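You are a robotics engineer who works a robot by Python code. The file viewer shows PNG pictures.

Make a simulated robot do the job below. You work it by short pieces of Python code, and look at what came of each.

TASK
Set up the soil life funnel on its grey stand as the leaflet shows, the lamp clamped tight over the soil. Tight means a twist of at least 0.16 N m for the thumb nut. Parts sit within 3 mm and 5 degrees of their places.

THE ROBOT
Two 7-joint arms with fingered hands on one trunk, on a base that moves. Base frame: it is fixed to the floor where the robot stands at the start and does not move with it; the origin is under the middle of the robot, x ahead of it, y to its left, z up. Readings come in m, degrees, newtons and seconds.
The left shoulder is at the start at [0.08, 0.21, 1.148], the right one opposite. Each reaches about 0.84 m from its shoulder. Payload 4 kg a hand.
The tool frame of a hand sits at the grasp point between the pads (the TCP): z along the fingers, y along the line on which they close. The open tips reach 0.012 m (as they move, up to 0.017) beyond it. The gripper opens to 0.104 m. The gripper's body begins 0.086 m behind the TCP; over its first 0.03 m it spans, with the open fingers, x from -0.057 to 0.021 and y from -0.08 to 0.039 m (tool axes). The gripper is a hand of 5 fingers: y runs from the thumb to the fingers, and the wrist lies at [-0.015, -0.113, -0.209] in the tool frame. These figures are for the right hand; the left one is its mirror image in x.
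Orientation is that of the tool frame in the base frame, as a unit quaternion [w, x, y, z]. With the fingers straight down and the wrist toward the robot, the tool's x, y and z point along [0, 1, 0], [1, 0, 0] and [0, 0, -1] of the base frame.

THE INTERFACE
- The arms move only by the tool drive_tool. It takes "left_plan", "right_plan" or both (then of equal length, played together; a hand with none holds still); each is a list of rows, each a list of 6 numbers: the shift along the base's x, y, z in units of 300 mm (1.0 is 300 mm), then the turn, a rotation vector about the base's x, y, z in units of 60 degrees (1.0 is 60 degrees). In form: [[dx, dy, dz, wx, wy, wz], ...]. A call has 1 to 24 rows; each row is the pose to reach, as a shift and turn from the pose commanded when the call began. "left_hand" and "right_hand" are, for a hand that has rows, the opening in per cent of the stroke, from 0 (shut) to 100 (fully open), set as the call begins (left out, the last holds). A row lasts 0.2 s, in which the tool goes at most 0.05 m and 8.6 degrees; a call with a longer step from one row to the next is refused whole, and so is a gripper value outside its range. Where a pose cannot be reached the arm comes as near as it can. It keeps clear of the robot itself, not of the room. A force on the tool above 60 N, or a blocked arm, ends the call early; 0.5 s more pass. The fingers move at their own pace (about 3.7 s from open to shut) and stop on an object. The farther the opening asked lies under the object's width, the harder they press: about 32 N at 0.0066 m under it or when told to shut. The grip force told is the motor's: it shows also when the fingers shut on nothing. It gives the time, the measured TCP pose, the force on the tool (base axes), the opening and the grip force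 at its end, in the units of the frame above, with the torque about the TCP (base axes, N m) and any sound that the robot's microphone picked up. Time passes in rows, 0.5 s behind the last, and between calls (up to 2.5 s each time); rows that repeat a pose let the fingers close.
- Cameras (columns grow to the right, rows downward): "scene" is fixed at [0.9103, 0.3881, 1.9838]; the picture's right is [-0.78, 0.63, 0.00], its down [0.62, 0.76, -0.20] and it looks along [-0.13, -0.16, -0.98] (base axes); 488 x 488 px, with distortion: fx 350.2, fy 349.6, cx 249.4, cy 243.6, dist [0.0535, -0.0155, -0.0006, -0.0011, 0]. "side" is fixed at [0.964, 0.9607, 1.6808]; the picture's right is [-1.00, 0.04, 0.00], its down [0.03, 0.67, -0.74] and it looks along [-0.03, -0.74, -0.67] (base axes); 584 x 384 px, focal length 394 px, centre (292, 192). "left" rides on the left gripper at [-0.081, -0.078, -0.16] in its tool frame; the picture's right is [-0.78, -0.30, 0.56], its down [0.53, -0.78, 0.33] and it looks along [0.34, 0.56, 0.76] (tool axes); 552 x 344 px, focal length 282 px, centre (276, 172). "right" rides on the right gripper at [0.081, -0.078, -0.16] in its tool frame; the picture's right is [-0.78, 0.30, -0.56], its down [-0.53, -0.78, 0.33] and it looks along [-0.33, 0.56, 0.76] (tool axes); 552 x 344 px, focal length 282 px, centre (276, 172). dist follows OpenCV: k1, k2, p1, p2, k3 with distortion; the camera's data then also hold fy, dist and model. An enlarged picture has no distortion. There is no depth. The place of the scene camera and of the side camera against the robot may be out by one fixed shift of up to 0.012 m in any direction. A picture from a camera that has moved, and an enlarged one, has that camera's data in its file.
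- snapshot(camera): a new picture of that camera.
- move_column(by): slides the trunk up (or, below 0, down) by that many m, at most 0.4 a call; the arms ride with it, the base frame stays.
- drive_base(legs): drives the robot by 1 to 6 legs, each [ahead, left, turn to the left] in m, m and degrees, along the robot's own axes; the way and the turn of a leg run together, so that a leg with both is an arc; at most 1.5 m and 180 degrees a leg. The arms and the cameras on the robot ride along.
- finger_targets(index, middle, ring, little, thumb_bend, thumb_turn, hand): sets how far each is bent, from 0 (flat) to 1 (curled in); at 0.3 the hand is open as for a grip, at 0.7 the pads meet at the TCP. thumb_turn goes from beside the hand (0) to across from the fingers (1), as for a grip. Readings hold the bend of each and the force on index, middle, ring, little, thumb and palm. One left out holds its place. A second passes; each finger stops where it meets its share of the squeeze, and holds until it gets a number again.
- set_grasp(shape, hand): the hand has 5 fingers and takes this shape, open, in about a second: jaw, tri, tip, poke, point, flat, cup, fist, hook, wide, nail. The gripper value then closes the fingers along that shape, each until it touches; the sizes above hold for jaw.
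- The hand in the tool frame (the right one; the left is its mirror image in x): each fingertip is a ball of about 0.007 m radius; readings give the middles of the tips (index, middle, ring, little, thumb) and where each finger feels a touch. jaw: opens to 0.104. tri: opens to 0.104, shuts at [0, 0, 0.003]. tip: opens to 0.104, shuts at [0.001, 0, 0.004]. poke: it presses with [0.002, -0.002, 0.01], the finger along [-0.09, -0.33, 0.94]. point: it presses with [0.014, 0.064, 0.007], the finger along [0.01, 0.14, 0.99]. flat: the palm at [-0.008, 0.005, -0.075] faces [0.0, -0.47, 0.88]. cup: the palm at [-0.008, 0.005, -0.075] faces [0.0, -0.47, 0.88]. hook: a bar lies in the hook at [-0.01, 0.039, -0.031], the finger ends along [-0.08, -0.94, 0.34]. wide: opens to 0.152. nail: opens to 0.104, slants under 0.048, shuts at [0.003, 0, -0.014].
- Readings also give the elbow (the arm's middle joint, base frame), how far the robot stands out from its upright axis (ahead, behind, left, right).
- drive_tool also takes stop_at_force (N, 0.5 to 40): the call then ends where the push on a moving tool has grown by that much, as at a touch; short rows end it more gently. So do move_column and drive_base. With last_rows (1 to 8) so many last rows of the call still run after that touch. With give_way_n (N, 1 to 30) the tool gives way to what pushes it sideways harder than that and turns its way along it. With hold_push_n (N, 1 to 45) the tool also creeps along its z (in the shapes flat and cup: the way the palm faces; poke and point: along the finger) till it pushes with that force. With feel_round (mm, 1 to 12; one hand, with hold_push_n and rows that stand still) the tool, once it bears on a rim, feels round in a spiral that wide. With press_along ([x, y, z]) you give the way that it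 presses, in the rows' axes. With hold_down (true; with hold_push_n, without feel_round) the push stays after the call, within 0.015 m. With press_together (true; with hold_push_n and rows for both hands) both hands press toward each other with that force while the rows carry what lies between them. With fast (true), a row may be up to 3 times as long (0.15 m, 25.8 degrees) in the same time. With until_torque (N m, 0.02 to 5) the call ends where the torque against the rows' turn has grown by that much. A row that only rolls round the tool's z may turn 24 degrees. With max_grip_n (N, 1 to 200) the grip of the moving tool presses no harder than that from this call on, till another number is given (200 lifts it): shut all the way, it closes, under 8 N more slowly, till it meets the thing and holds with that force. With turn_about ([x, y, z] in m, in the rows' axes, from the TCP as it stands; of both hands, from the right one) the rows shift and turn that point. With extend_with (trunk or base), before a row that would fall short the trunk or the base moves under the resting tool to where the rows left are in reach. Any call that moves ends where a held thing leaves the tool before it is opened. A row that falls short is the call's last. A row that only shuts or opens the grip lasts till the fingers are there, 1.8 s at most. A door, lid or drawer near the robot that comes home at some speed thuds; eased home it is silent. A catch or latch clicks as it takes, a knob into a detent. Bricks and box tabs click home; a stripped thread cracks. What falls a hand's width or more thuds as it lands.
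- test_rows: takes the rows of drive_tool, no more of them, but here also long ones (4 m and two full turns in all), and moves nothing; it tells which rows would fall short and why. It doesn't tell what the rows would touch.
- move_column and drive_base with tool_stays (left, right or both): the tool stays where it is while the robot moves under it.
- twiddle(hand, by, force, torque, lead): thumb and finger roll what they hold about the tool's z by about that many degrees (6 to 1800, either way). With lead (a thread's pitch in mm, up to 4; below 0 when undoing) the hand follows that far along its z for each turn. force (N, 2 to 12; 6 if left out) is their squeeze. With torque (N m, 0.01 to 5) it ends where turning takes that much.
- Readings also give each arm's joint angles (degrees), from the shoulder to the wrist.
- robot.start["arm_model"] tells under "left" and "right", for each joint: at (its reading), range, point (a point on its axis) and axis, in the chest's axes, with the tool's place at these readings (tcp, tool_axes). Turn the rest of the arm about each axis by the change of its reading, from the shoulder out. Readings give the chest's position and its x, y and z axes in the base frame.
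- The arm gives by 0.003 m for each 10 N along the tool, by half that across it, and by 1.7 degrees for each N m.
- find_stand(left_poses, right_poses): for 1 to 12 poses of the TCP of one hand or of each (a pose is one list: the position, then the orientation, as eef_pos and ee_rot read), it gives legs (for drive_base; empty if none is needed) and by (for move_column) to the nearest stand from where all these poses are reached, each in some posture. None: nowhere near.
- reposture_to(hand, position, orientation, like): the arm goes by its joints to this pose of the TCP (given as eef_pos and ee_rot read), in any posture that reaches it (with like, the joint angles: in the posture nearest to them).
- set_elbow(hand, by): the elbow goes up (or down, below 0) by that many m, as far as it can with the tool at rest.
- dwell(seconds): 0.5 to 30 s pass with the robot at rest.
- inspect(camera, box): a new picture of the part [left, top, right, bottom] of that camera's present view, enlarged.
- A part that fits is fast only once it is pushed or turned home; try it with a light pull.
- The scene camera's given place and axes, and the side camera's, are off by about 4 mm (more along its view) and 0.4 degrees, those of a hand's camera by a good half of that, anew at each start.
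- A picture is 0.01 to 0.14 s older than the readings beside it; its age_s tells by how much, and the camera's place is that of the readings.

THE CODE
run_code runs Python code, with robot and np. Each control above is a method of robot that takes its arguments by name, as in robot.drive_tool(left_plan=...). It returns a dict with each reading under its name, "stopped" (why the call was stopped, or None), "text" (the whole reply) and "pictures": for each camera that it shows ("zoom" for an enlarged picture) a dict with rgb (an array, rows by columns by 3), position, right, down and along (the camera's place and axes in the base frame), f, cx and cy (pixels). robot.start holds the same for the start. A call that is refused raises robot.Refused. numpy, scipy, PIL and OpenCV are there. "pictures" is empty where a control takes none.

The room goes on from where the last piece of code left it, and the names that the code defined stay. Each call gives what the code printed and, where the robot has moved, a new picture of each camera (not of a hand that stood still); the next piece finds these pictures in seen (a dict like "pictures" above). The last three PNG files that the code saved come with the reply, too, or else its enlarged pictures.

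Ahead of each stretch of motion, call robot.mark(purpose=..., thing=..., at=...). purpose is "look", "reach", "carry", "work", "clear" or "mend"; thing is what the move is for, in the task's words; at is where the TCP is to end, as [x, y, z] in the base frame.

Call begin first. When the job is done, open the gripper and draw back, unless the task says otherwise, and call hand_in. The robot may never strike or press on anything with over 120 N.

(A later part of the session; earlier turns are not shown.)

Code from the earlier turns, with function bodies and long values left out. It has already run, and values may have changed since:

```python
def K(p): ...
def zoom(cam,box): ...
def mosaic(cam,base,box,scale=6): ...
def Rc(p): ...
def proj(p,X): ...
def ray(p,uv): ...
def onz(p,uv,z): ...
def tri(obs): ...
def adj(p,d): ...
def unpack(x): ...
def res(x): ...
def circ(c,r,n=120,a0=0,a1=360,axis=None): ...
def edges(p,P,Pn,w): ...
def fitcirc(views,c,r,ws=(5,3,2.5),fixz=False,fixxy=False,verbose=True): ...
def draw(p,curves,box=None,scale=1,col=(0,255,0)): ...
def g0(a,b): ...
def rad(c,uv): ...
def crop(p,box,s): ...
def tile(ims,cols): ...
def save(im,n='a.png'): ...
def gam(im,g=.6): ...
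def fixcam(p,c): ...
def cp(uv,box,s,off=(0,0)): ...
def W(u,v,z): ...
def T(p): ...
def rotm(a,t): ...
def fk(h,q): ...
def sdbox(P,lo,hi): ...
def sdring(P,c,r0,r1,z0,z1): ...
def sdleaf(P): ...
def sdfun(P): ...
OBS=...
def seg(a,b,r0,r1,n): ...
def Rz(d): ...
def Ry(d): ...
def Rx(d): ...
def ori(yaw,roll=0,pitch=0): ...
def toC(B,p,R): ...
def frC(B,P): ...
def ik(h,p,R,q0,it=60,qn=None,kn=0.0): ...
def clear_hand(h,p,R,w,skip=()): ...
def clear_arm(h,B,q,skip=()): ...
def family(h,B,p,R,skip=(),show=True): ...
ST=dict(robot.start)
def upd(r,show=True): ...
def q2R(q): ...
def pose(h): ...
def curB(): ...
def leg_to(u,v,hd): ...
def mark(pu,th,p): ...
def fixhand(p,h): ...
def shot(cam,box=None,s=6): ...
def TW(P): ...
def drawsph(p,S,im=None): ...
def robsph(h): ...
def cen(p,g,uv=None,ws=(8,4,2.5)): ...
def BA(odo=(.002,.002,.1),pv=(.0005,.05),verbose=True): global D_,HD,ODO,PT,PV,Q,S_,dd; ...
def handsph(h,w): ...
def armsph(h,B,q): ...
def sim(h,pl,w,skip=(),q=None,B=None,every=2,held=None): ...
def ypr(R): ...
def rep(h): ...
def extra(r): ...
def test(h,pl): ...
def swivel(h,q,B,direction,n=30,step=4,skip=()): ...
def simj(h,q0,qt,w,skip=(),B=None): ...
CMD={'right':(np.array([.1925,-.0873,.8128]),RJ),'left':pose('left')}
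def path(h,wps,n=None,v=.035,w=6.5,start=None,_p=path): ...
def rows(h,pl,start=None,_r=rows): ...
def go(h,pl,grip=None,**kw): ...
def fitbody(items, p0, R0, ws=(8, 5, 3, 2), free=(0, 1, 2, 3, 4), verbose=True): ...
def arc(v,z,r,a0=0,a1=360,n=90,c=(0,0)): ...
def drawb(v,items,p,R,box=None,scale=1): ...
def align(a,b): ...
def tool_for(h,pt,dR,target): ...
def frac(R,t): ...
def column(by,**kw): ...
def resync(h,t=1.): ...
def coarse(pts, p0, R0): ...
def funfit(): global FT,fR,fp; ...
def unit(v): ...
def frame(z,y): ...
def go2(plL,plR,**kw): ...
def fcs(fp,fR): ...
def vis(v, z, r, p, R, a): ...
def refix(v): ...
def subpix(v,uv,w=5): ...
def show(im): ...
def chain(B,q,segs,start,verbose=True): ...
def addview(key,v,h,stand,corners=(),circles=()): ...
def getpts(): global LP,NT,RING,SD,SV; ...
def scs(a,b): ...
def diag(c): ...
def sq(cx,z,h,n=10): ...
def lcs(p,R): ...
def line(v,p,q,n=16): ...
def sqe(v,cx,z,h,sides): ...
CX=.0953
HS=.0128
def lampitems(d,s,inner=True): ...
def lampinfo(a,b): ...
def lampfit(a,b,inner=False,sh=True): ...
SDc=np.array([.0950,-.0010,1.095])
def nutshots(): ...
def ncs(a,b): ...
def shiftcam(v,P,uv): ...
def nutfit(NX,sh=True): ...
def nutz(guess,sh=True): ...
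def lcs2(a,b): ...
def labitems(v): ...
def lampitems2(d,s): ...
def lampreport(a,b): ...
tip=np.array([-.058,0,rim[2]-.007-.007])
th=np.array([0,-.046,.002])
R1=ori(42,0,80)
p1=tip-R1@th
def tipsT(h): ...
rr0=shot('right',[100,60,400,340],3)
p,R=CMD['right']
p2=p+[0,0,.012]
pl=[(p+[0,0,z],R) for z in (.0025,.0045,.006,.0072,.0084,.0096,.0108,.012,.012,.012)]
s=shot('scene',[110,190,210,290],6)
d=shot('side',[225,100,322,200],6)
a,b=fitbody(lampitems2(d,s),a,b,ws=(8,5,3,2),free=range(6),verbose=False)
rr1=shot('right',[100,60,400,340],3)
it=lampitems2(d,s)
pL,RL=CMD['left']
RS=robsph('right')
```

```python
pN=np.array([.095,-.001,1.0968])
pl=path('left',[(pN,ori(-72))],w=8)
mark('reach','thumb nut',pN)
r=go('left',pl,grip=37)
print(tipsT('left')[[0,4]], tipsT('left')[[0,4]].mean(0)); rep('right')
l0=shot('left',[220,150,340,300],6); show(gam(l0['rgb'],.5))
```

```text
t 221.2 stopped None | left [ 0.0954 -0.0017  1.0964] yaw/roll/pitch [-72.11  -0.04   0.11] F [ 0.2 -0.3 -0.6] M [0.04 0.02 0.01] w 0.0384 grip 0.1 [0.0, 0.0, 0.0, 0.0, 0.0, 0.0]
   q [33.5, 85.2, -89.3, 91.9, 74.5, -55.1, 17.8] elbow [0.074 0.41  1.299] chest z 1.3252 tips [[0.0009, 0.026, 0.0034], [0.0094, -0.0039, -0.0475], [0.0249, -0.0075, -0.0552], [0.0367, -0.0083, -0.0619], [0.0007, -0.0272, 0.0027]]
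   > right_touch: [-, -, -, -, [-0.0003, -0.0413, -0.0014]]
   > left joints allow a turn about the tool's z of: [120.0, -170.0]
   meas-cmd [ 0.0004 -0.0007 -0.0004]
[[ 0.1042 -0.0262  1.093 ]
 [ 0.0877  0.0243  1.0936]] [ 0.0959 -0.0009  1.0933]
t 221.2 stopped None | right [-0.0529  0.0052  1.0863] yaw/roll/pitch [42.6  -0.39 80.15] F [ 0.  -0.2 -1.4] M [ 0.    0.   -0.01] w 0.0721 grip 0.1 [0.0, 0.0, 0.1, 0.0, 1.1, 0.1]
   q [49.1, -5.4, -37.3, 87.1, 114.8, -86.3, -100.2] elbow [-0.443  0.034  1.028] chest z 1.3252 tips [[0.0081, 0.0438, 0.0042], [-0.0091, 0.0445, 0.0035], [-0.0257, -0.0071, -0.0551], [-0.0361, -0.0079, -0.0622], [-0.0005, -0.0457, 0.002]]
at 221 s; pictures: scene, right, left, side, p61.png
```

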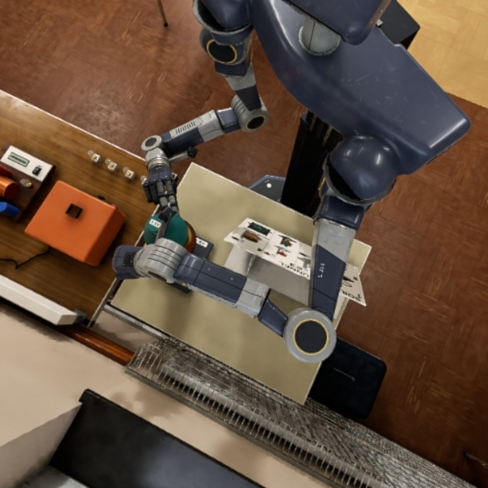

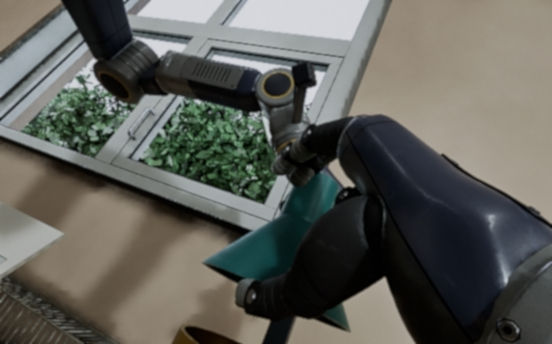

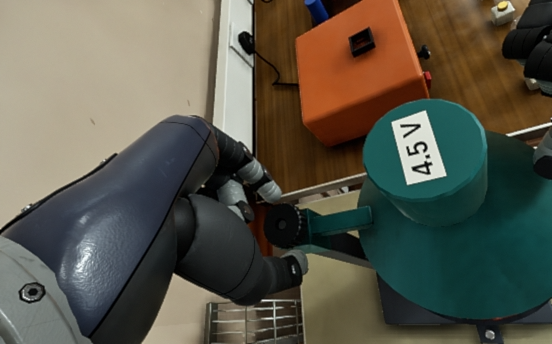

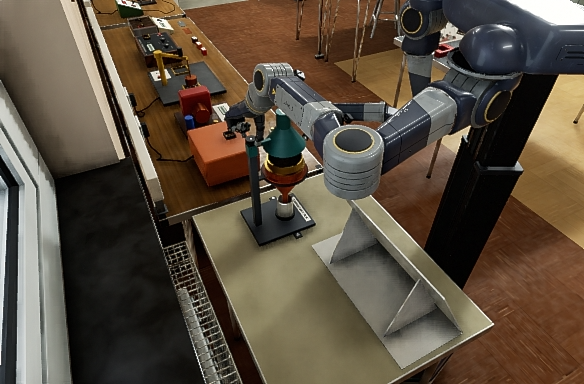

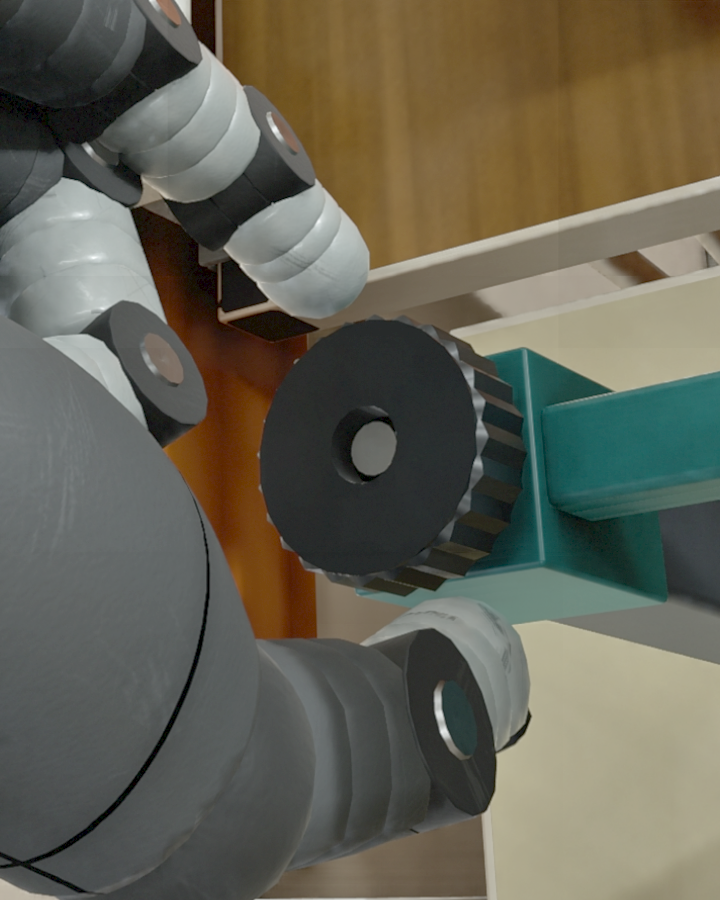

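```python
mark('work','thumb nut',pN)
p,R=CMD['left']
r=go('left',[(p,R)]*3,grip=0,max_grip_n=28)
print(tipsT('left')[[0,4]])
l1=shot('left',[220,150,340,300],6); d1=shot('side',[205,105,302,169],6)
if ST['stopped'] is None and ST['left_finger_force']>15 and np.linalg.norm(ST['left_contact_force'])<10:
    pl=[(p,Rz(-x)@R) for x in np.arange(4,81,4)]
    r=go('left',pl,until_torque=.24)
    print(tipsT('left')[[0,4]]); rep('right')
l2=shot('left',[220,150,340,300],6); d2=shot('side',[205,105,302,169],6)
show(tile([gam(l1['rgb'],.5),gam(l2['rgb'],.5)],2)); show(tile([gam(crop(d1,[190,100,400,320],3.5),.5),gam(crop(d2,[190,100,400,320],3.5),.5)],2))
```

```text
t 222.9 stopped None | left [ 0.0951 -0.0017  1.0966] yaw/roll/pitch [-72.26  -0.08   0.21] F [-0.6  0.5  1. ] M [-0.02 -0.01 -0.07] w 0.0219 grip 28.1 [24.5, 0.0, 0.0, 0.0, 24.3, 0.0]
   q [33.5, 85.2, -89.3, 91.9, 74.6, -55.1, 17.6] elbow [0.074 0.41  1.299] chest z 1.3252 tips [[-0.0009, 0.0185, 0.0037], [0.0078, -0.0029, -0.0561], [0.0247, -0.007, -0.0631], [0.0363, -0.0066, -0.0688], [0.0012, -0.0194, 0.0019]]
   > left_mean force: [-0.29, -0.43, 0.1]
   > left_touch: [[-0.0005, 0.0136, 0.0035], -, -, -, [0.0001, -0.0145, 0.0025]]
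   > right_mean force: [-0.15, -0.15, -0.81]
   > right_touch: [-, -, -, -, [-0.0001, -0.0394, -0.0016]]
   > left joints allow a turn about the tool's z of: [120.0, -170.0]
   meas-cmd [ 0.0001 -0.0007 -0.0002]
[[ 0.0998 -0.0196  1.093 ]
 [ 0.0903  0.0171  1.0946]]
t 225.3 stopped stopped in row 8 (left hand): the torque grew by the amount asked; the commanded pose is now the measured one | left [ 0.0978 -0.0016  1.0954] yaw/roll/pitch [-100.99    0.32    0.27] F [ 0.1 -0.2 -0.2] M [ 0.   -0.04  0.25] w 0.0213 grip 28.1 [26.6, 0.1, 0.0, 0.0, 27.2, 0.0]
   q [31.6, 80.6, -82.6, 79.7, 96.2, -62.0, -29.2] elbow [0.074 0.401 1.271] chest z 1.3251 tips [[-0.0006, 0.0179, 0.0037], [0.0073, -0.0026, -0.0586], [0.0254, -0.0034, -0.066], [0.0368, -0.0065, -0.0707], [-0.0075, -0.0163, 0.0014]]
   > left_touch: [[-0.0008, 0.0139, 0.0042], -, -, -, [-0.0073, -0.0133, 0.0016]]
   > right_touch: [-, -, -, -, [-0.0004, -0.0391, -0.003]]
   > left joints allow a turn about the tool's z of: [90.0, -200.0]
   > stopped in row 8 (left hand): the torque grew by the amount asked; the commanded pose is now the measured one
   meas-cmd [ 0.0028 -0.0006 -0.0014]
[[ 0.0938 -0.0191  1.0918]
 [ 0.0936  0.0158  1.0939]]
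t 225.3 stopped stopped in row 8 (left hand): the torque grew by the amount asked; the commanded pose is now the measured one | right [-0.0529  0.0053  1.0863] yaw/roll/pitch [43.1  -0.82 80.16] F [-0.3 -0.3 -1.1] M [-0.01  0.02  0.01] w 0.0716 grip 0.0 [0.1, 0.0, 0.0, 0.0, 1.0, 0.0]
   q [49.1, -5.4, -37.3, 87.2, 114.8, -86.3, -100.2] elbow [-0.443  0.034  1.028] chest z 1.3251 tips [[0.0081, 0.0438, 0.0042], [-0.0091, 0.0445, 0.0035], [-0.0257, -0.0071, -0.0551], [-0.0361, -0.0079, -0.0622], [-0.0004, -0.0453, 0.0016]]
at 225 s; pictures: scene, left, side, p62.png, p63.png
```

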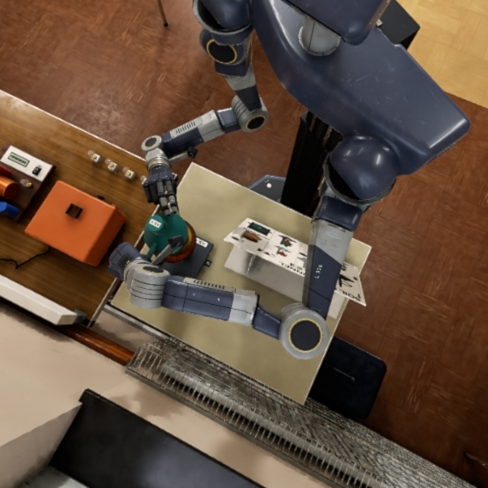

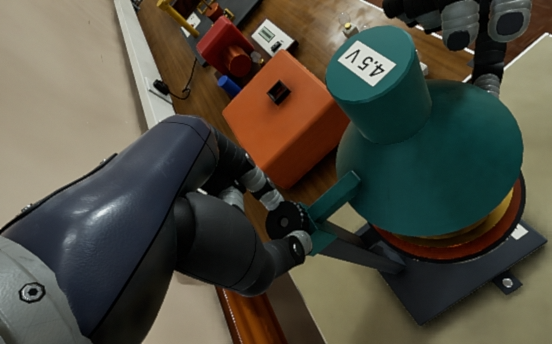

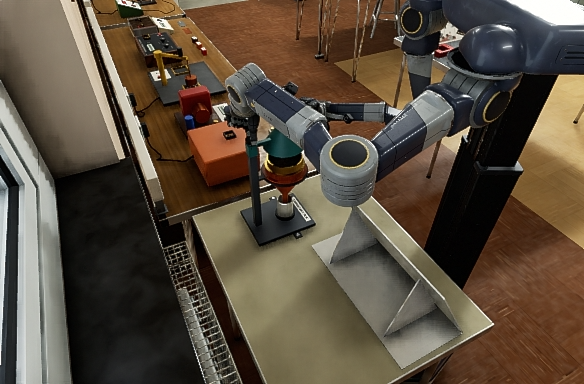

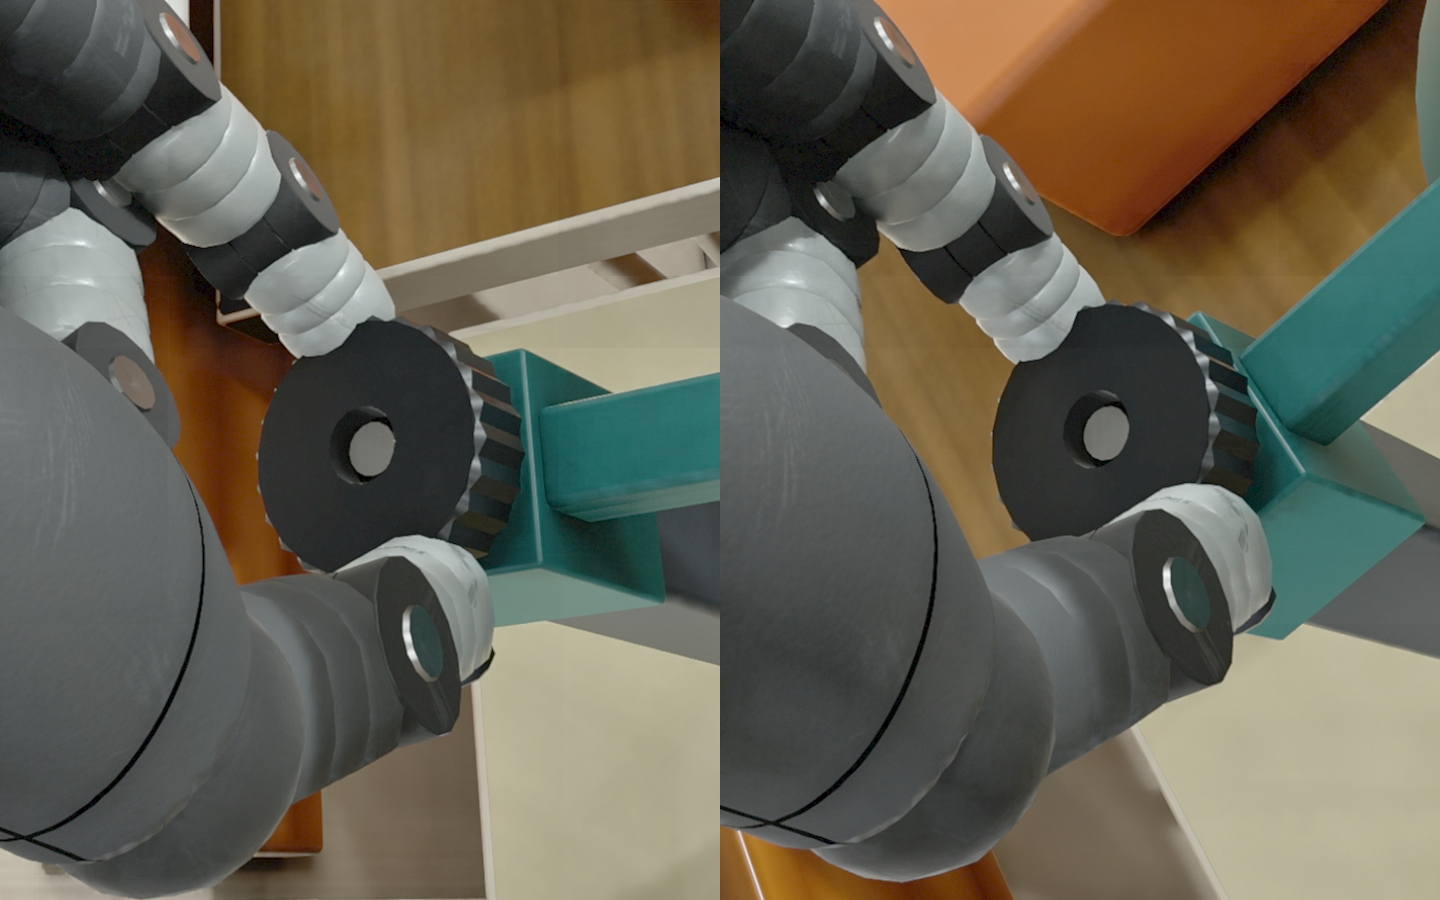

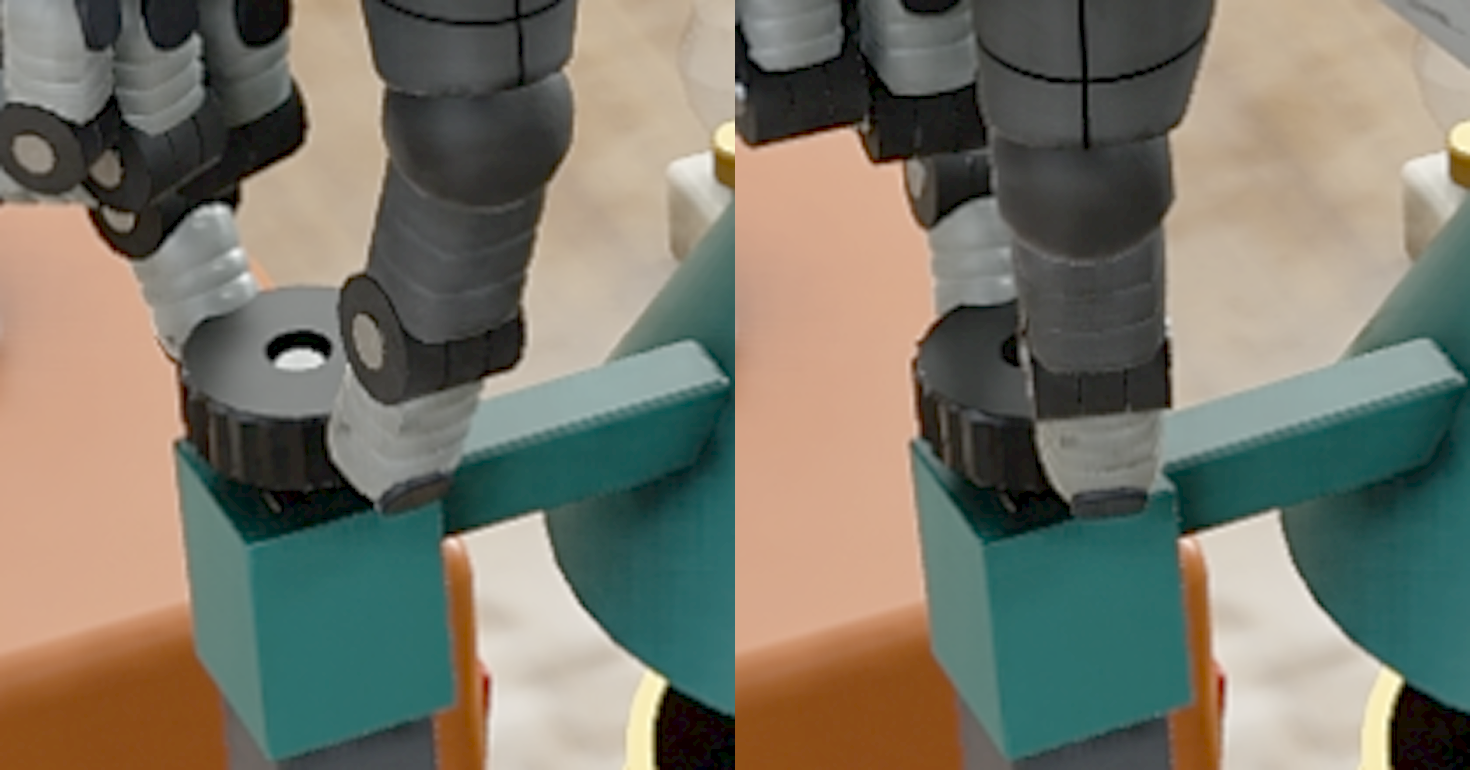

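```python
import cv2
def unwrap(pic,c,rad,zs,angs):
    A,Z=np.meshgrid(np.radians(angs),zs)
    P=np.c_[c[0]+rad*np.cos(A).ravel(),c[1]+rad*np.sin(A).ravel(),Z.ravel()]
    uv=proj(pic,TW(P)).reshape(*A.shape,2).astype(np.float32)
    return cv2.remap(np.ascontiguousarray(pic['rgb']),uv[...,0],uv[...,1],cv2.INTER_CUBIC)
zs=np.linspace(1.100,1.076,200); an=np.linspace(0,110,900)
u1=unwrap(d1,SDc,.0148,zs,an); u2=unwrap(d2,SDc,.0148,zs,an)
show(np.vstack([gam(u1,.4),gam(u2,.4)]))
s=shot('scene',[110,190,210,290],6); d=shot('side',[225,100,322,200],6)
show(tile([d['rgb'],s['rgb']],2)); dL=d; sL=s
rr2=shot('right',[100,60,400,340],3)
```

```text
at 225 s; pictures: p64.png, p65.png
```

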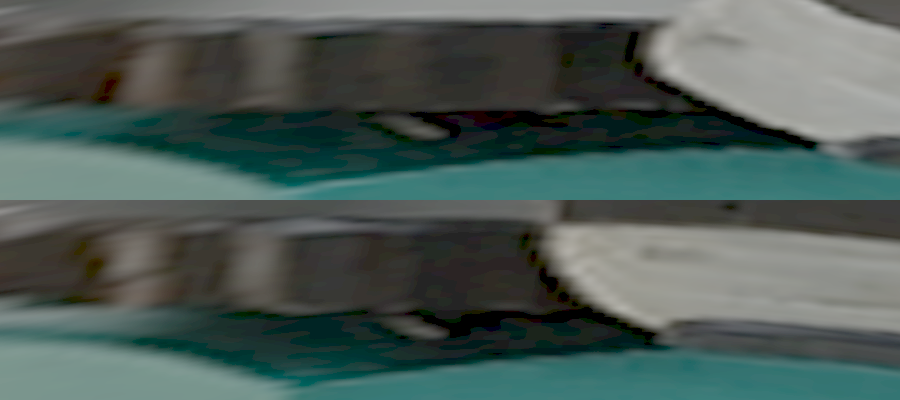

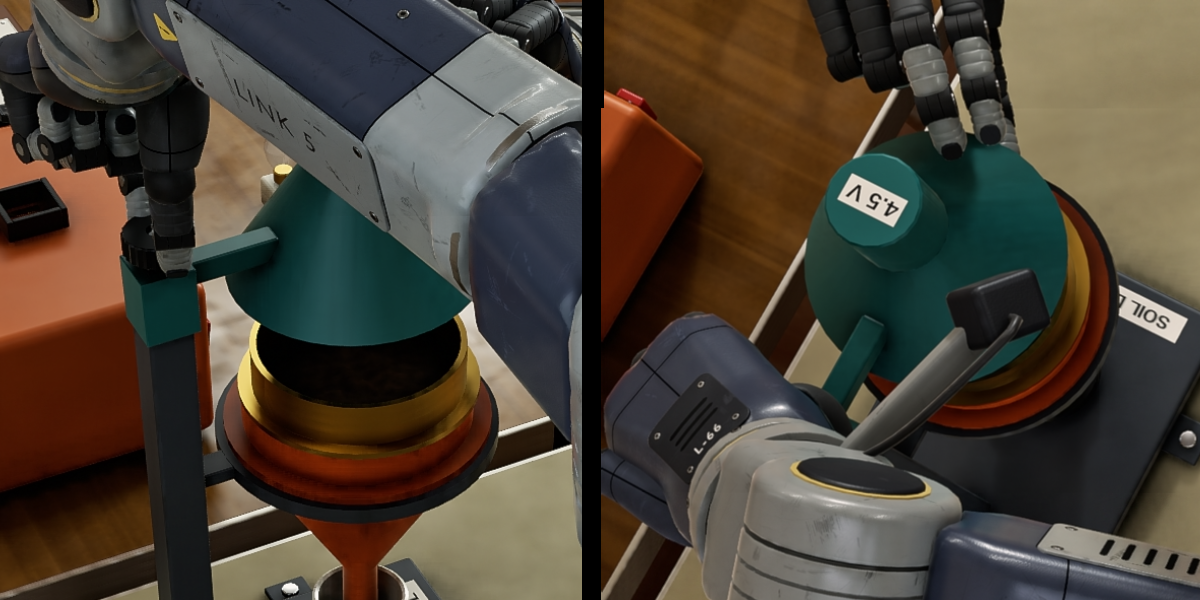

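```python
p,R=CMD['right']; p3=p+[0,0,-.012]
pl=[(p+[0,0,-z],R) for z in (.001,.002,.003,.004,.005,.006,.007,.0085,.010,.012)]
mark('clear','lamp',p3)
r=go('right',pl); rep('left')
s=shot('scene',[110,190,210,290],6); d=shot('side',[225,100,322,200],6)
def lampitems3(d,s):
    it=[arc(d,-.104,.06,-20,140,60),arc(s,-.104,.06,15,50,20),arc(s,-.104,.06,130,165,20),arc(s,-.104,.06,280,335,20)]+labitems(s)
    it+=sqe(d,CX,-.104,HS,['x+','y+'])+[line(d,(CX-HS,HS,-.085),(CX-HS,HS,-.104))]
    return it
aL,bL=fitbody(lampitems3(dL,sL),a,b,ws=(8,5,3,2),free=range(6),verbose=False); lampreport(aL,bL)
a,b=fitbody(lampitems3(d,s),a,b,ws=(8,5,3,2),free=range(6),verbose=False); lampreport(a,b)
show(tile([dL['rgb'],d['rgb'],sL['rgb'],s['rgb']],2))
```

```text
t 227.5 stopped None | right [-0.0541  0.0048  1.0752] yaw/roll/pitch [42.6  -0.39 80.15] F [-0.6  0.5 -0.3] M [ 0.01 -0.01  0.  ] w 0.075 grip 0.1 [0.0, 0.0, 0.0, 0.0, 0.0, 0.1]
   q [48.9, -5.1, -37.2, 84.5, 115.1, -87.3, -102.4] elbow [-0.438  0.034  1.026] chest z 1.3255 tips [[0.0081, 0.0438, 0.0042], [-0.0091, 0.0445, 0.0035], [-0.0257, -0.0071, -0.0551], [-0.0361, -0.0079, -0.0622], [0.0002, -0.046, 0.003]]
   > left_touch: [[-0.0007, 0.014, 0.0043], -, -, -, [0.0012, -0.0134, 0.0023]]
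   > right joints allow a turn about the tool's z of: [50.0, -100.0]
   meas-cmd [-0.0006  0.0008  0.0016]
t 227.5 stopped None | left [ 0.096  -0.0016  1.0967] yaw/roll/pitch [-100.87    0.33    0.15] F [-3.   2.  -0.3] M [0.02 0.   0.32] w 0.0209 grip 28.1 [26.5, 0.0, 0.0, 0.0, 27.6, 0.0]
   q [31.6, 80.6, -82.7, 79.8, 96.2, -61.9, -29.0] elbow [0.074 0.401 1.271] chest z 1.3255 tips [[-0.0009, 0.0181, 0.0039], [0.0073, -0.0026, -0.0586], [0.0254, -0.0034, -0.066], [0.0368, -0.0065, -0.0707], [-0.0007, -0.0181, 0.0026]]
socket bottom [ 0.0948 -0.0014  1.0465] top [ 0.0954 -0.0014  1.0795] rot [ 0.07  0.95 -0.38]
   socket [-0.2 -0.5 -0.8] 0.9 mm
   shade [-0.2 -0.2  0.8] 0.8 mm
   middle [ 0.7 -0.4  0.4] 0.9 mm
   top [ 1.6 -0.4  0.8] 1.8 mm
socket bottom [ 0.0957 -0.0013  1.0466] top [ 0.0947 -0.0014  1.0796] rot [ 0.15 -1.64 -0.35]
   socket [ 0.7 -0.4 -0.7] 1.1 mm
   shade [ 0.7 -0.3 -3.5] 3.5 mm
   middle [-0.8 -0.4 -2.8] 2.9 mm
   top [-2.3 -0.5 -3.5] 4.2 mm
at 228 s; pictures: scene, right, side, p66.png
```

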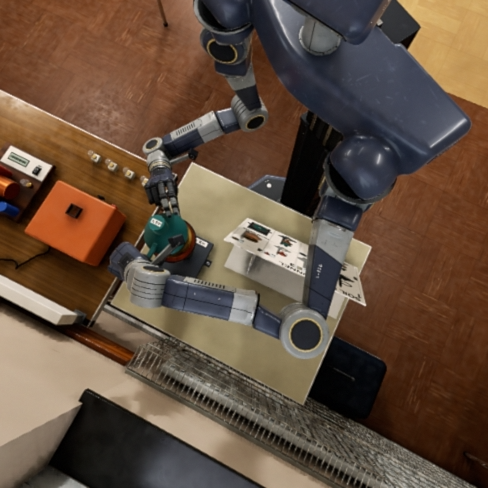

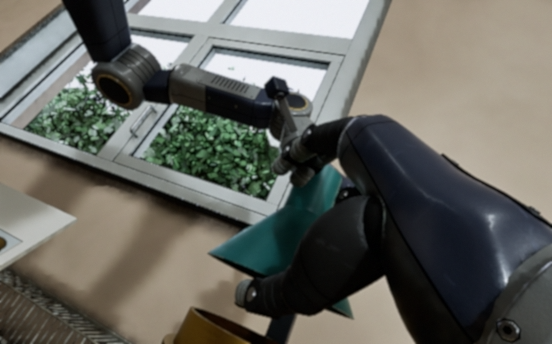

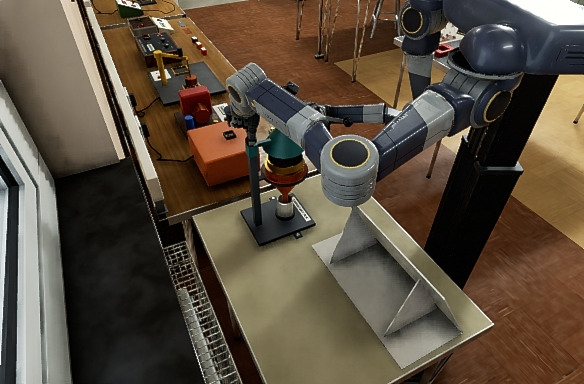

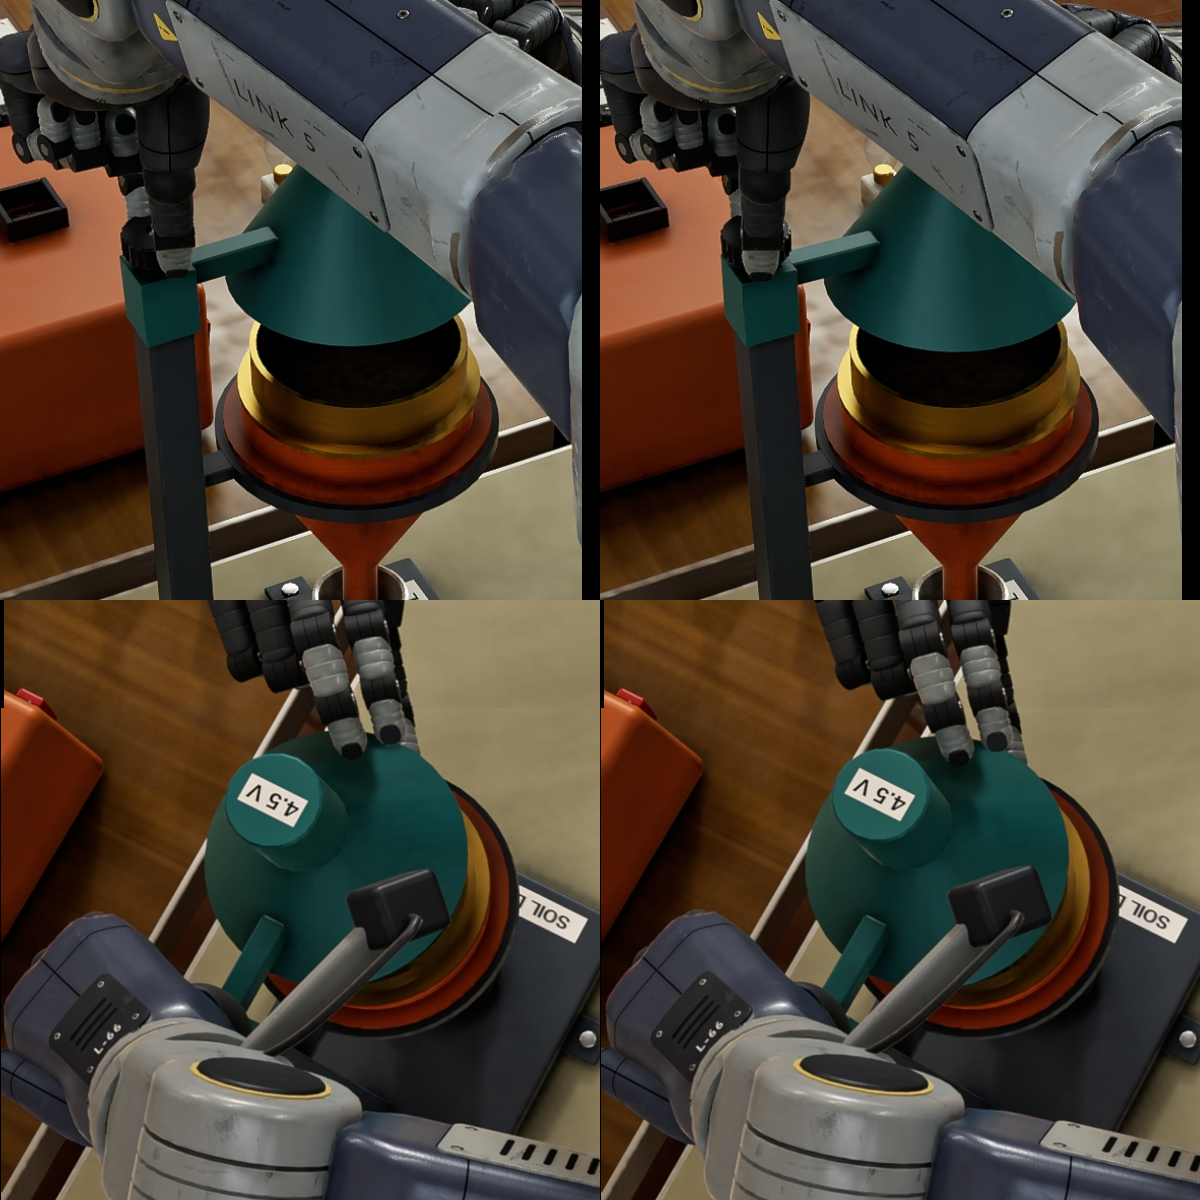

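```python
OBS.pop('RIGHT',None)
pl_,Rl_=CMD['left']; pr_,Rr_=CMD['right']; print(pl_,pose('left')[0],pr_)
plL=[(pl_,Rl_)]*4+path('left',[(pl_+[-.002,0,.045],Rl_),(np.array([.09,.04,1.20]),Rl_),(np.array([.06,.14,1.24]),ori(-92))],v=.025)
plR=path('right',[(pr_-.05*np.array([.9,.43,0]),Rr_),(np.array([-.19,-.09,1.12]),ori(44,0,77))],n=len(plL))
print(len(plL),len(plR))
sim('left',plL,.05,skip=('stud',),every=2); sim('right',plR,.076,every=2)
print(robot.test_rows(left_plan=rows('left',plL),right_plan=rows('right',plR))['text'])
```

```text
[ 0.0978 -0.0016  1.0954] [ 0.096  -0.0016  1.0967] [-0.0535  0.004   1.0736]
16 16
0 [ 0.098 -0.002  1.095] [ 31.  80. -82.  77.  97. -62. -31.] err 0.000 hand 0.013 lamp arm 0.170 lamp [0.07 0.4  1.27] 
2 [ 0.098 -0.002  1.095] [ 31.  80. -82.  77.  97. -62. -31.] err 0.000 hand 0.013 lamp arm 0.170 lamp [0.07 0.4  1.27] 
4 [ 0.098 -0.002  1.103] [ 31.  81. -82.  77.  97. -63. -31.] err 0.000 hand 0.018 lamp arm 0.176 lamp [0.07 0.4  1.28] 
6 [ 0.096 -0.002  1.143] [ 30.  85. -79.  78. 100. -66. -29.] err 0.000 hand 0.054 lamp arm 0.204 wall2 [0.07 0.4  1.3 ] 
8 [0.093 0.02  1.182] [ 34.  89. -76.  81. 103. -71. -27.] err 0.000 hand 0.061 lamp arm 0.207 wall2 [0.07 0.42 1.32] 
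10 [0.087 0.056 1.211] [ 40.  92. -72.  86. 106. -73. -24.] err 0.000 hand 0.076 lamp arm 0.216 wall2 [0.06 0.45 1.33] 
12 [0.075 0.096 1.23 ] [ 48.  93. -70.  94. 107. -75. -19.] err 0.000 hand 0.098 lamp arm 0.234 wall2 [0.05 0.49 1.34] 
14 [0.063 0.132 1.239] [ 55.  94. -67. 100. 109. -76. -16.] err 0.000 hand 0.120 lamp arm 0.252 wall2 [0.03 0.52 1.34] 
15 [0.06 0.14 1.24] [ 57.  94. -66. 102. 109. -77. -16.] err 0.000 hand 0.125 lamp arm 0.253 leaf [0.03 0.53 1.34] 
0 [-0.058  0.002  1.074] [  49.   -4.  -37.   84.  115.  -87. -102.] err 0.000 hand 0.005 lamp arm 0.134 bulbs [-0.44  0.03  1.03] 
2 [-0.077 -0.006  1.074] [  51.   -7.  -34.   86.  113.  -92. -100.] err 0.000 hand 0.021 lamp arm 0.135 bulbs [-0.44  0.04  1.03] 
4 [-0.099 -0.018  1.074] [ 53.  -8. -30.  87. 112. -97. -97.] err 0.000 hand 0.041 lamp arm 0.139 bulbs [-0.44  0.05  1.03] 
6 [-0.12  -0.031  1.077] [  55.   -8.  -26.   88.  111. -102.  -94.] err 0.000 hand 0.064 lamp arm 0.150 bulbs [-0.44  0.06  1.03] 
8 [-0.14  -0.045  1.085] [  57.   -8.  -23.   90.  112. -106.  -90.] err 0.000 hand 0.086 lamp arm 0.166 bulbs [-0.44  0.05  1.03] 
10 [-0.158 -0.06   1.095] [  59.   -6.  -21.   92.  113. -109.  -86.] err 0.000 hand 0.107 lamp arm 0.185 bulbs [-0.43  0.05  1.03] 
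12 [-0.174 -0.074  1.107] [  60.   -5.  -18.   93.  114. -112.  -81.] err 0.000 hand 0.129 lamp arm 0.205 bulbs [-0.43  0.04  1.03] 
14 [-0.187 -0.087  1.118] [  62.   -3.  -17.   94.  116. -114.  -77.] err 0.000 hand 0.147 lamp arm 0.223 bulbs [-0.43  0.03  1.03] 
15 [-0.19 -0.09  1.12] [  62.   -2.  -17.   94.  117. -114.  -76.] err 0.000 hand 0.151 lamp arm 0.226 bulbs [-0.43  0.03  1.03] 
every row is in reach
left fingertips at the last pose, as now bent (base frame): [[0.944, 0.203, 1.237], [0.944, 0.226, 1.299], [0.959, 0.233, 1.307], [0.97, 0.24, 1.311], [0.931, 0.237, 1.239]]
right fingertips at the last pose, as now bent (base frame): [[0.802, -0.074, 1.163], [0.818, -0.08, 1.164], [0.808, -0.15, 1.126], [0.815, -0.161, 1.127], [0.802, -0.096, 1.075]]
at 228 s; pictures: scene, side
```

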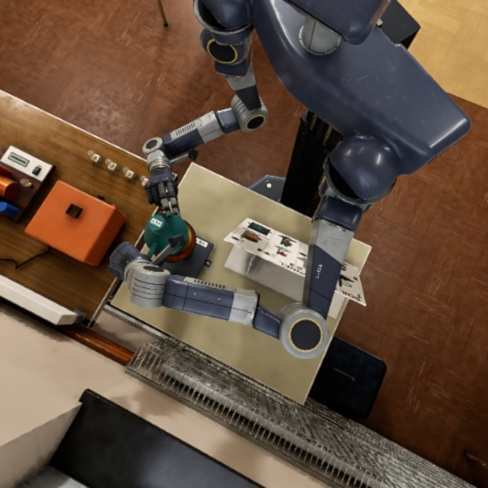

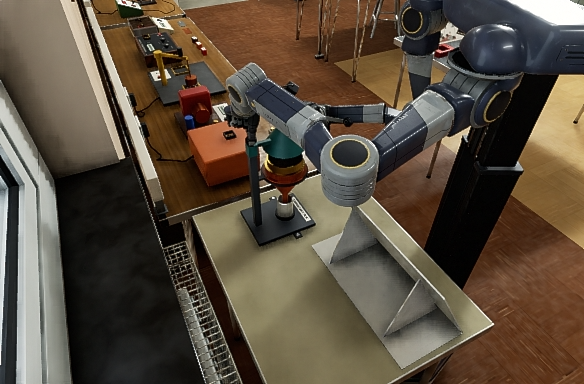

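```python
for pe,yaw in (((-.13,-.20,1.12),34),((-.12,-.17,1.12),42),((-.12,-.20,1.12),38)):
    Re=ori(yaw,0,77); c=np.array(pe)+Re@[.081,-.078,-.16]; dv=np.array([.095,-.001,1.08])-c
    print('cam',c.round(3),'bearing',np.degrees(np.arctan2(dv[1],dv[0])).round(1),'dist',np.linalg.norm(dv).round(3),'dir tool',(Re.T@dv/np.linalg.norm(dv)).round(2))
    plR=path('right',[(pr_-.045*np.array([.85,.53,0]),Rr_),(np.array(pe),Re)],v=.024)
    sim('right',plR,.076,every=2)
```

```text
cam [-0.319 -0.23   1.08 ] bearing 28.9 dist 0.473 dir tool [-0.09  0.22  0.97]
0 [-0.061  0.001  1.074] [  49.   -5.  -36.   84.  115.  -88. -102.] err 0.000 hand 0.007 lamp arm 0.134 bulbs [-0.44  0.04  1.03] 
2 [-0.093 -0.022  1.074] [ 53.  -7. -31.  86. 113. -96. -98.] err 0.000 hand 0.037 lamp arm 0.136 bulbs [-0.44  0.05  1.03] 
4 [-0.112 -0.065  1.08 ] [  56.   -4.  -26.   86.  113. -100.  -93.] err 0.000 hand 0.069 lamp arm 0.152 bulbs [-0.44  0.04  1.03] 
6 [-0.123 -0.109  1.092] [  58.    1.  -24.   85.  115. -101.  -89.] err 0.000 hand 0.103 lamp arm 0.172 bulbs [-0.43  0.01  1.03] 
8 [-0.128 -0.154  1.106] [  60.    8.  -23.   82.  118. -101.  -86.] err 0.000 hand 0.140 lamp arm 0.191 bulbs [-0.43 -0.03  1.03] 
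10 [-0.13  -0.192  1.118] [  60.   14.  -22.   78.  120. -100.  -85.] err 0.000 hand 0.172 lamp arm 0.205 bulbs [-0.43 -0.06  1.03] 
11 [-0.13 -0.2   1.12] [  60.   15.  -22.   77.  120. -100.  -84.] err 0.000 hand 0.179 lamp arm 0.208 bulbs [-0.43 -0.07  1.03] 
cam [-0.303 -0.226  1.08 ] bearing 29.5 dist 0.457 dir tool [-0.22  0.22  0.95]
0 [-0.061  0.001  1.074] [  49.   -5.  -36.   84.  115.  -88. -102.] err 0.000 hand 0.007 lamp arm 0.134 bulbs [-0.44  0.04  1.03] 
2 [-0.092 -0.021  1.074] [ 53.  -7. -31.  86. 113. -96. -98.] err 0.000 hand 0.036 lamp arm 0.136 bulbs [-0.44  0.05  1.03] 
4 [-0.108 -0.062  1.082] [  55.   -2.  -28.   85.  114. -100.  -93.] err 0.000 hand 0.064 lamp arm 0.148 bulbs [-0.44  0.02  1.03] 
6 [-0.116 -0.105  1.096] [  57.    5.  -26.   82.  117. -101.  -88.] err 0.000 hand 0.096 lamp arm 0.167 bulbs [-0.43 -0.01  1.03] 
8 [-0.12  -0.148  1.112] [  57.   13.  -25.   78.  120. -102.  -85.] err 0.000 hand 0.130 lamp arm 0.185 bulbs [-0.43 -0.05  1.03] 
10 [-0.12 -0.17  1.12] [  57.   17.  -25.   75.  122. -102.  -84.] err 0.000 hand 0.149 lamp arm 0.194 bulbs [-0.43 -0.07  1.03] 
cam [-0.307 -0.243  1.08 ] bearing 31.1 dist 0.469 dir tool [-0.12  0.22  0.97]
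0 [-0.061  0.001  1.074] [  49.   -5.  -36.   84.  115.  -88. -102.] err 0.000 hand 0.007 lamp arm 0.134 bulbs [-0.44  0.04  1.03] 
2 [-0.093 -0.022  1.074] [ 53.  -7. -31.  86. 113. -96. -98.] err 0.000 hand 0.036 lamp arm 0.136 bulbs [-0.44  0.05  1.03] 
4 [-0.107 -0.065  1.08 ] [ 56.  -2. -27.  85. 114. -99. -93.] err 0.000 hand 0.065 lamp arm 0.148 bulbs [-0.44  0.03  1.03] 
6 [-0.115 -0.11   1.092] [  57.    4.  -26.   82.  116. -100.  -90.] err 0.000 hand 0.098 lamp arm 0.166 bulbs [-0.43 -0.01  1.02] 
8 [-0.119 -0.154  1.106] [  58.   11.  -25.   78.  119. -100.  -87.] err 0.000 hand 0.134 lamp arm 0.183 bulbs [-0.43 -0.04  1.03] 
10 [-0.12  -0.192  1.118] [  58.   18.  -24.   73.  121. -101.  -85.] err 0.000 hand 0.167 lamp arm 0.196 bulbs [-0.43 -0.08  1.03] 
11 [-0.12 -0.2   1.12] [  58.   19.  -24.   72.  122. -101.  -85.] err 0.000 hand 0.174 lamp arm 0.199 bulbs [-0.43 -0.09  1.04]
at 228 s; pictures: none, as the robot has not moved
```

```python
plL=[(pl_,Rl_)]*5+path('left',[(pl_+[-.002,0,.045],Rl_),(np.array([.09,.04,1.20]),Rl_),(np.array([.06,.15,1.25]),ori(-92))],v=.025)
plR=path('right',[(pr_-.045*np.array([.85,.53,0]),Rr_),(np.array([-.12,-.18,1.12]),ori(42,0,77))],n=len(plL))
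mark('clear','thumb nut',plL[-1][0])
r=go2(plL,plR,left_hand=60)
rp=robot.snapshot(camera='right')['pictures']['right']; uv=proj(rp,TW(np.array([[.095,-.001,1.08]])))[0]; print(uv)
x,y=int(uv[0]),int(uv[1]); zr=shot('right',[x-46,y-30,x+46,y+30],6); show(gam(cv2.resize(zr['rgb'],None,fx=2,fy=2,interpolation=cv2.INTER_CUBIC),.6))
f1=shot('side',[205,95,355,255],5); f2=shot('scene',[100,180,230,310],6); show(f1['rgb']); show(f2['rgb'])
```

```text
t 231.9 stopped None | left [0.0581 0.1488 1.2506] yaw/roll/pitch [-92.05   0.36  -0.05] F [-0.1  0.1  0.7] M [-0.04 -0.02 -0.01] w 0.0626 grip 0.0 [0.1, 0.0, 0.1, 0.1, 0.0, 0.0]
   q [58.9, 94.3, -63.2, 103.4, 110.5, -79.0, -14.8] elbow [0.025 0.535 1.337] chest z 1.3247 tips [[0.0003, 0.0381, 0.0038], [0.0073, -0.0035, -0.0471], [0.025, -0.0064, -0.0561], [0.0376, -0.0079, -0.0617], [0.0004, -0.0389, 0.0036]]
   meas-cmd [-0.0019 -0.0012  0.0006]
t 231.9 stopped None | right [-0.1192 -0.1777  1.1211] yaw/roll/pitch [43.35 -1.12 77.28] F [ 0.2 -0.1  0.2] M [-0.02  0.01  0.  ] w 0.075 grip 0.0 [0.0, 0.0, 0.0, 0.1, 0.0, 0.0]
   q [55.7, 17.6, -22.1, 74.3, 121.8, -103.5, -83.4] elbow [-0.424 -0.077  1.032] chest z 1.3247 tips [[0.0081, 0.0438, 0.0042], [-0.0091, 0.0445, 0.0035], [-0.0257, -0.0071, -0.0551], [-0.0361, -0.0079, -0.0622], [0.0002, -0.046, 0.003]]
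   meas-cmd [0.0008 0.0023 0.0011]
   > left joints allow a turn about the tool's z of: [90.0, -20.0]
   > right joints allow a turn about the tool's z of: [270.0, -90.0]
[178.6966 252.4755]
at 232 s; pictures: scene, right, left, side, p67.png, p68.png, p69.png
```

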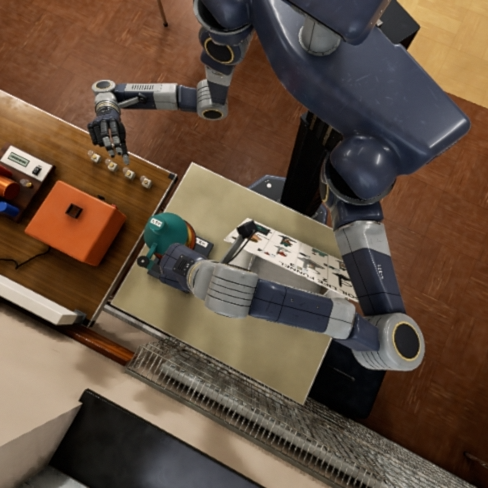

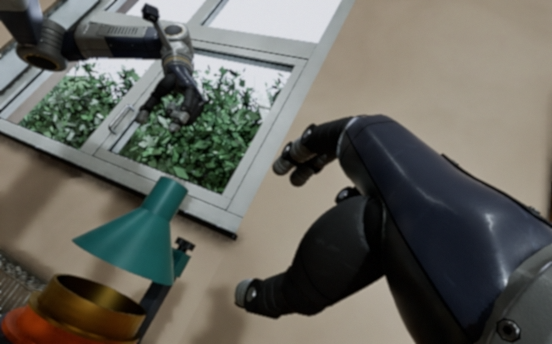

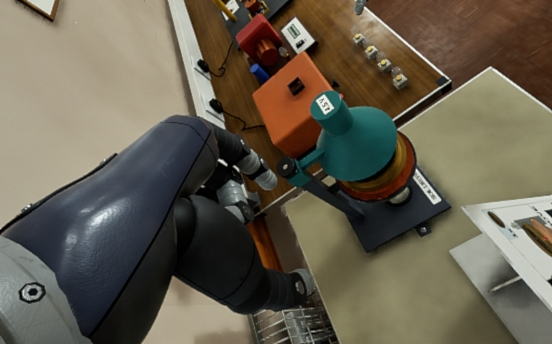

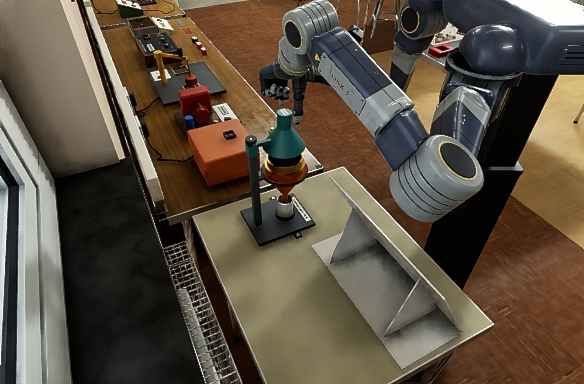

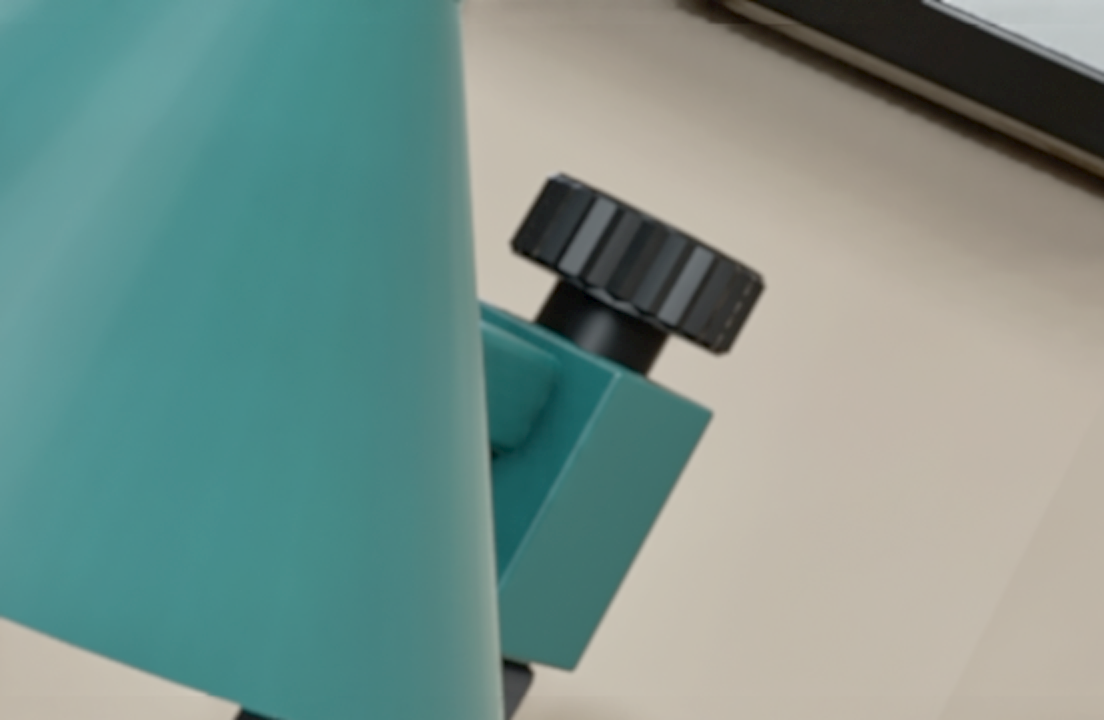

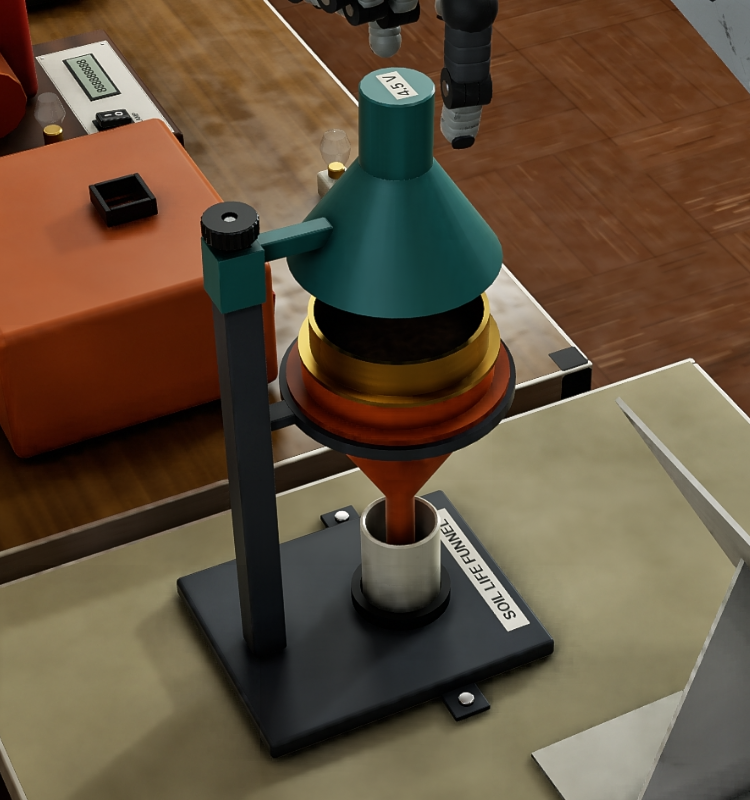

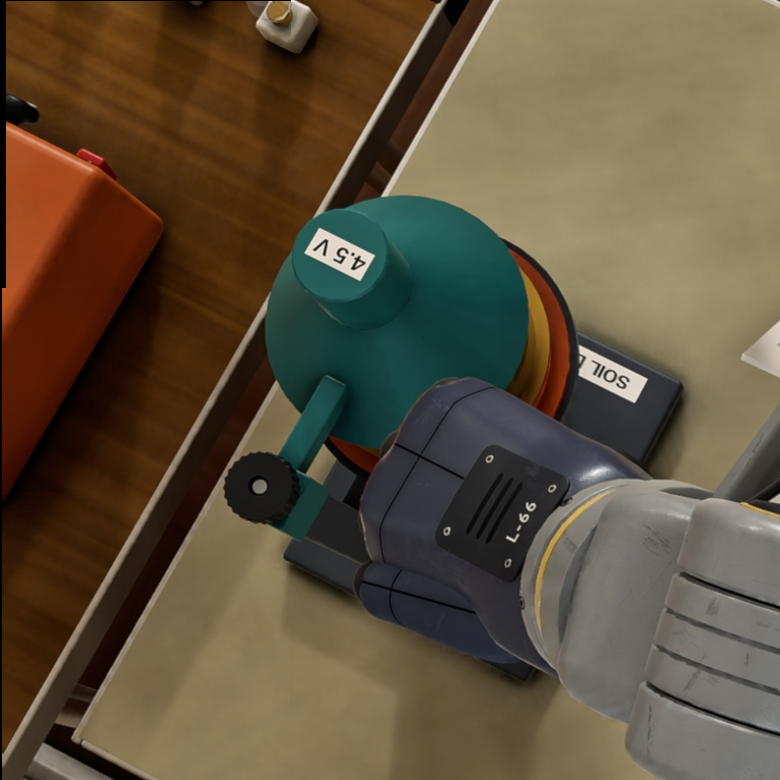

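Request:
hand_in()

```text
Handed in.
```

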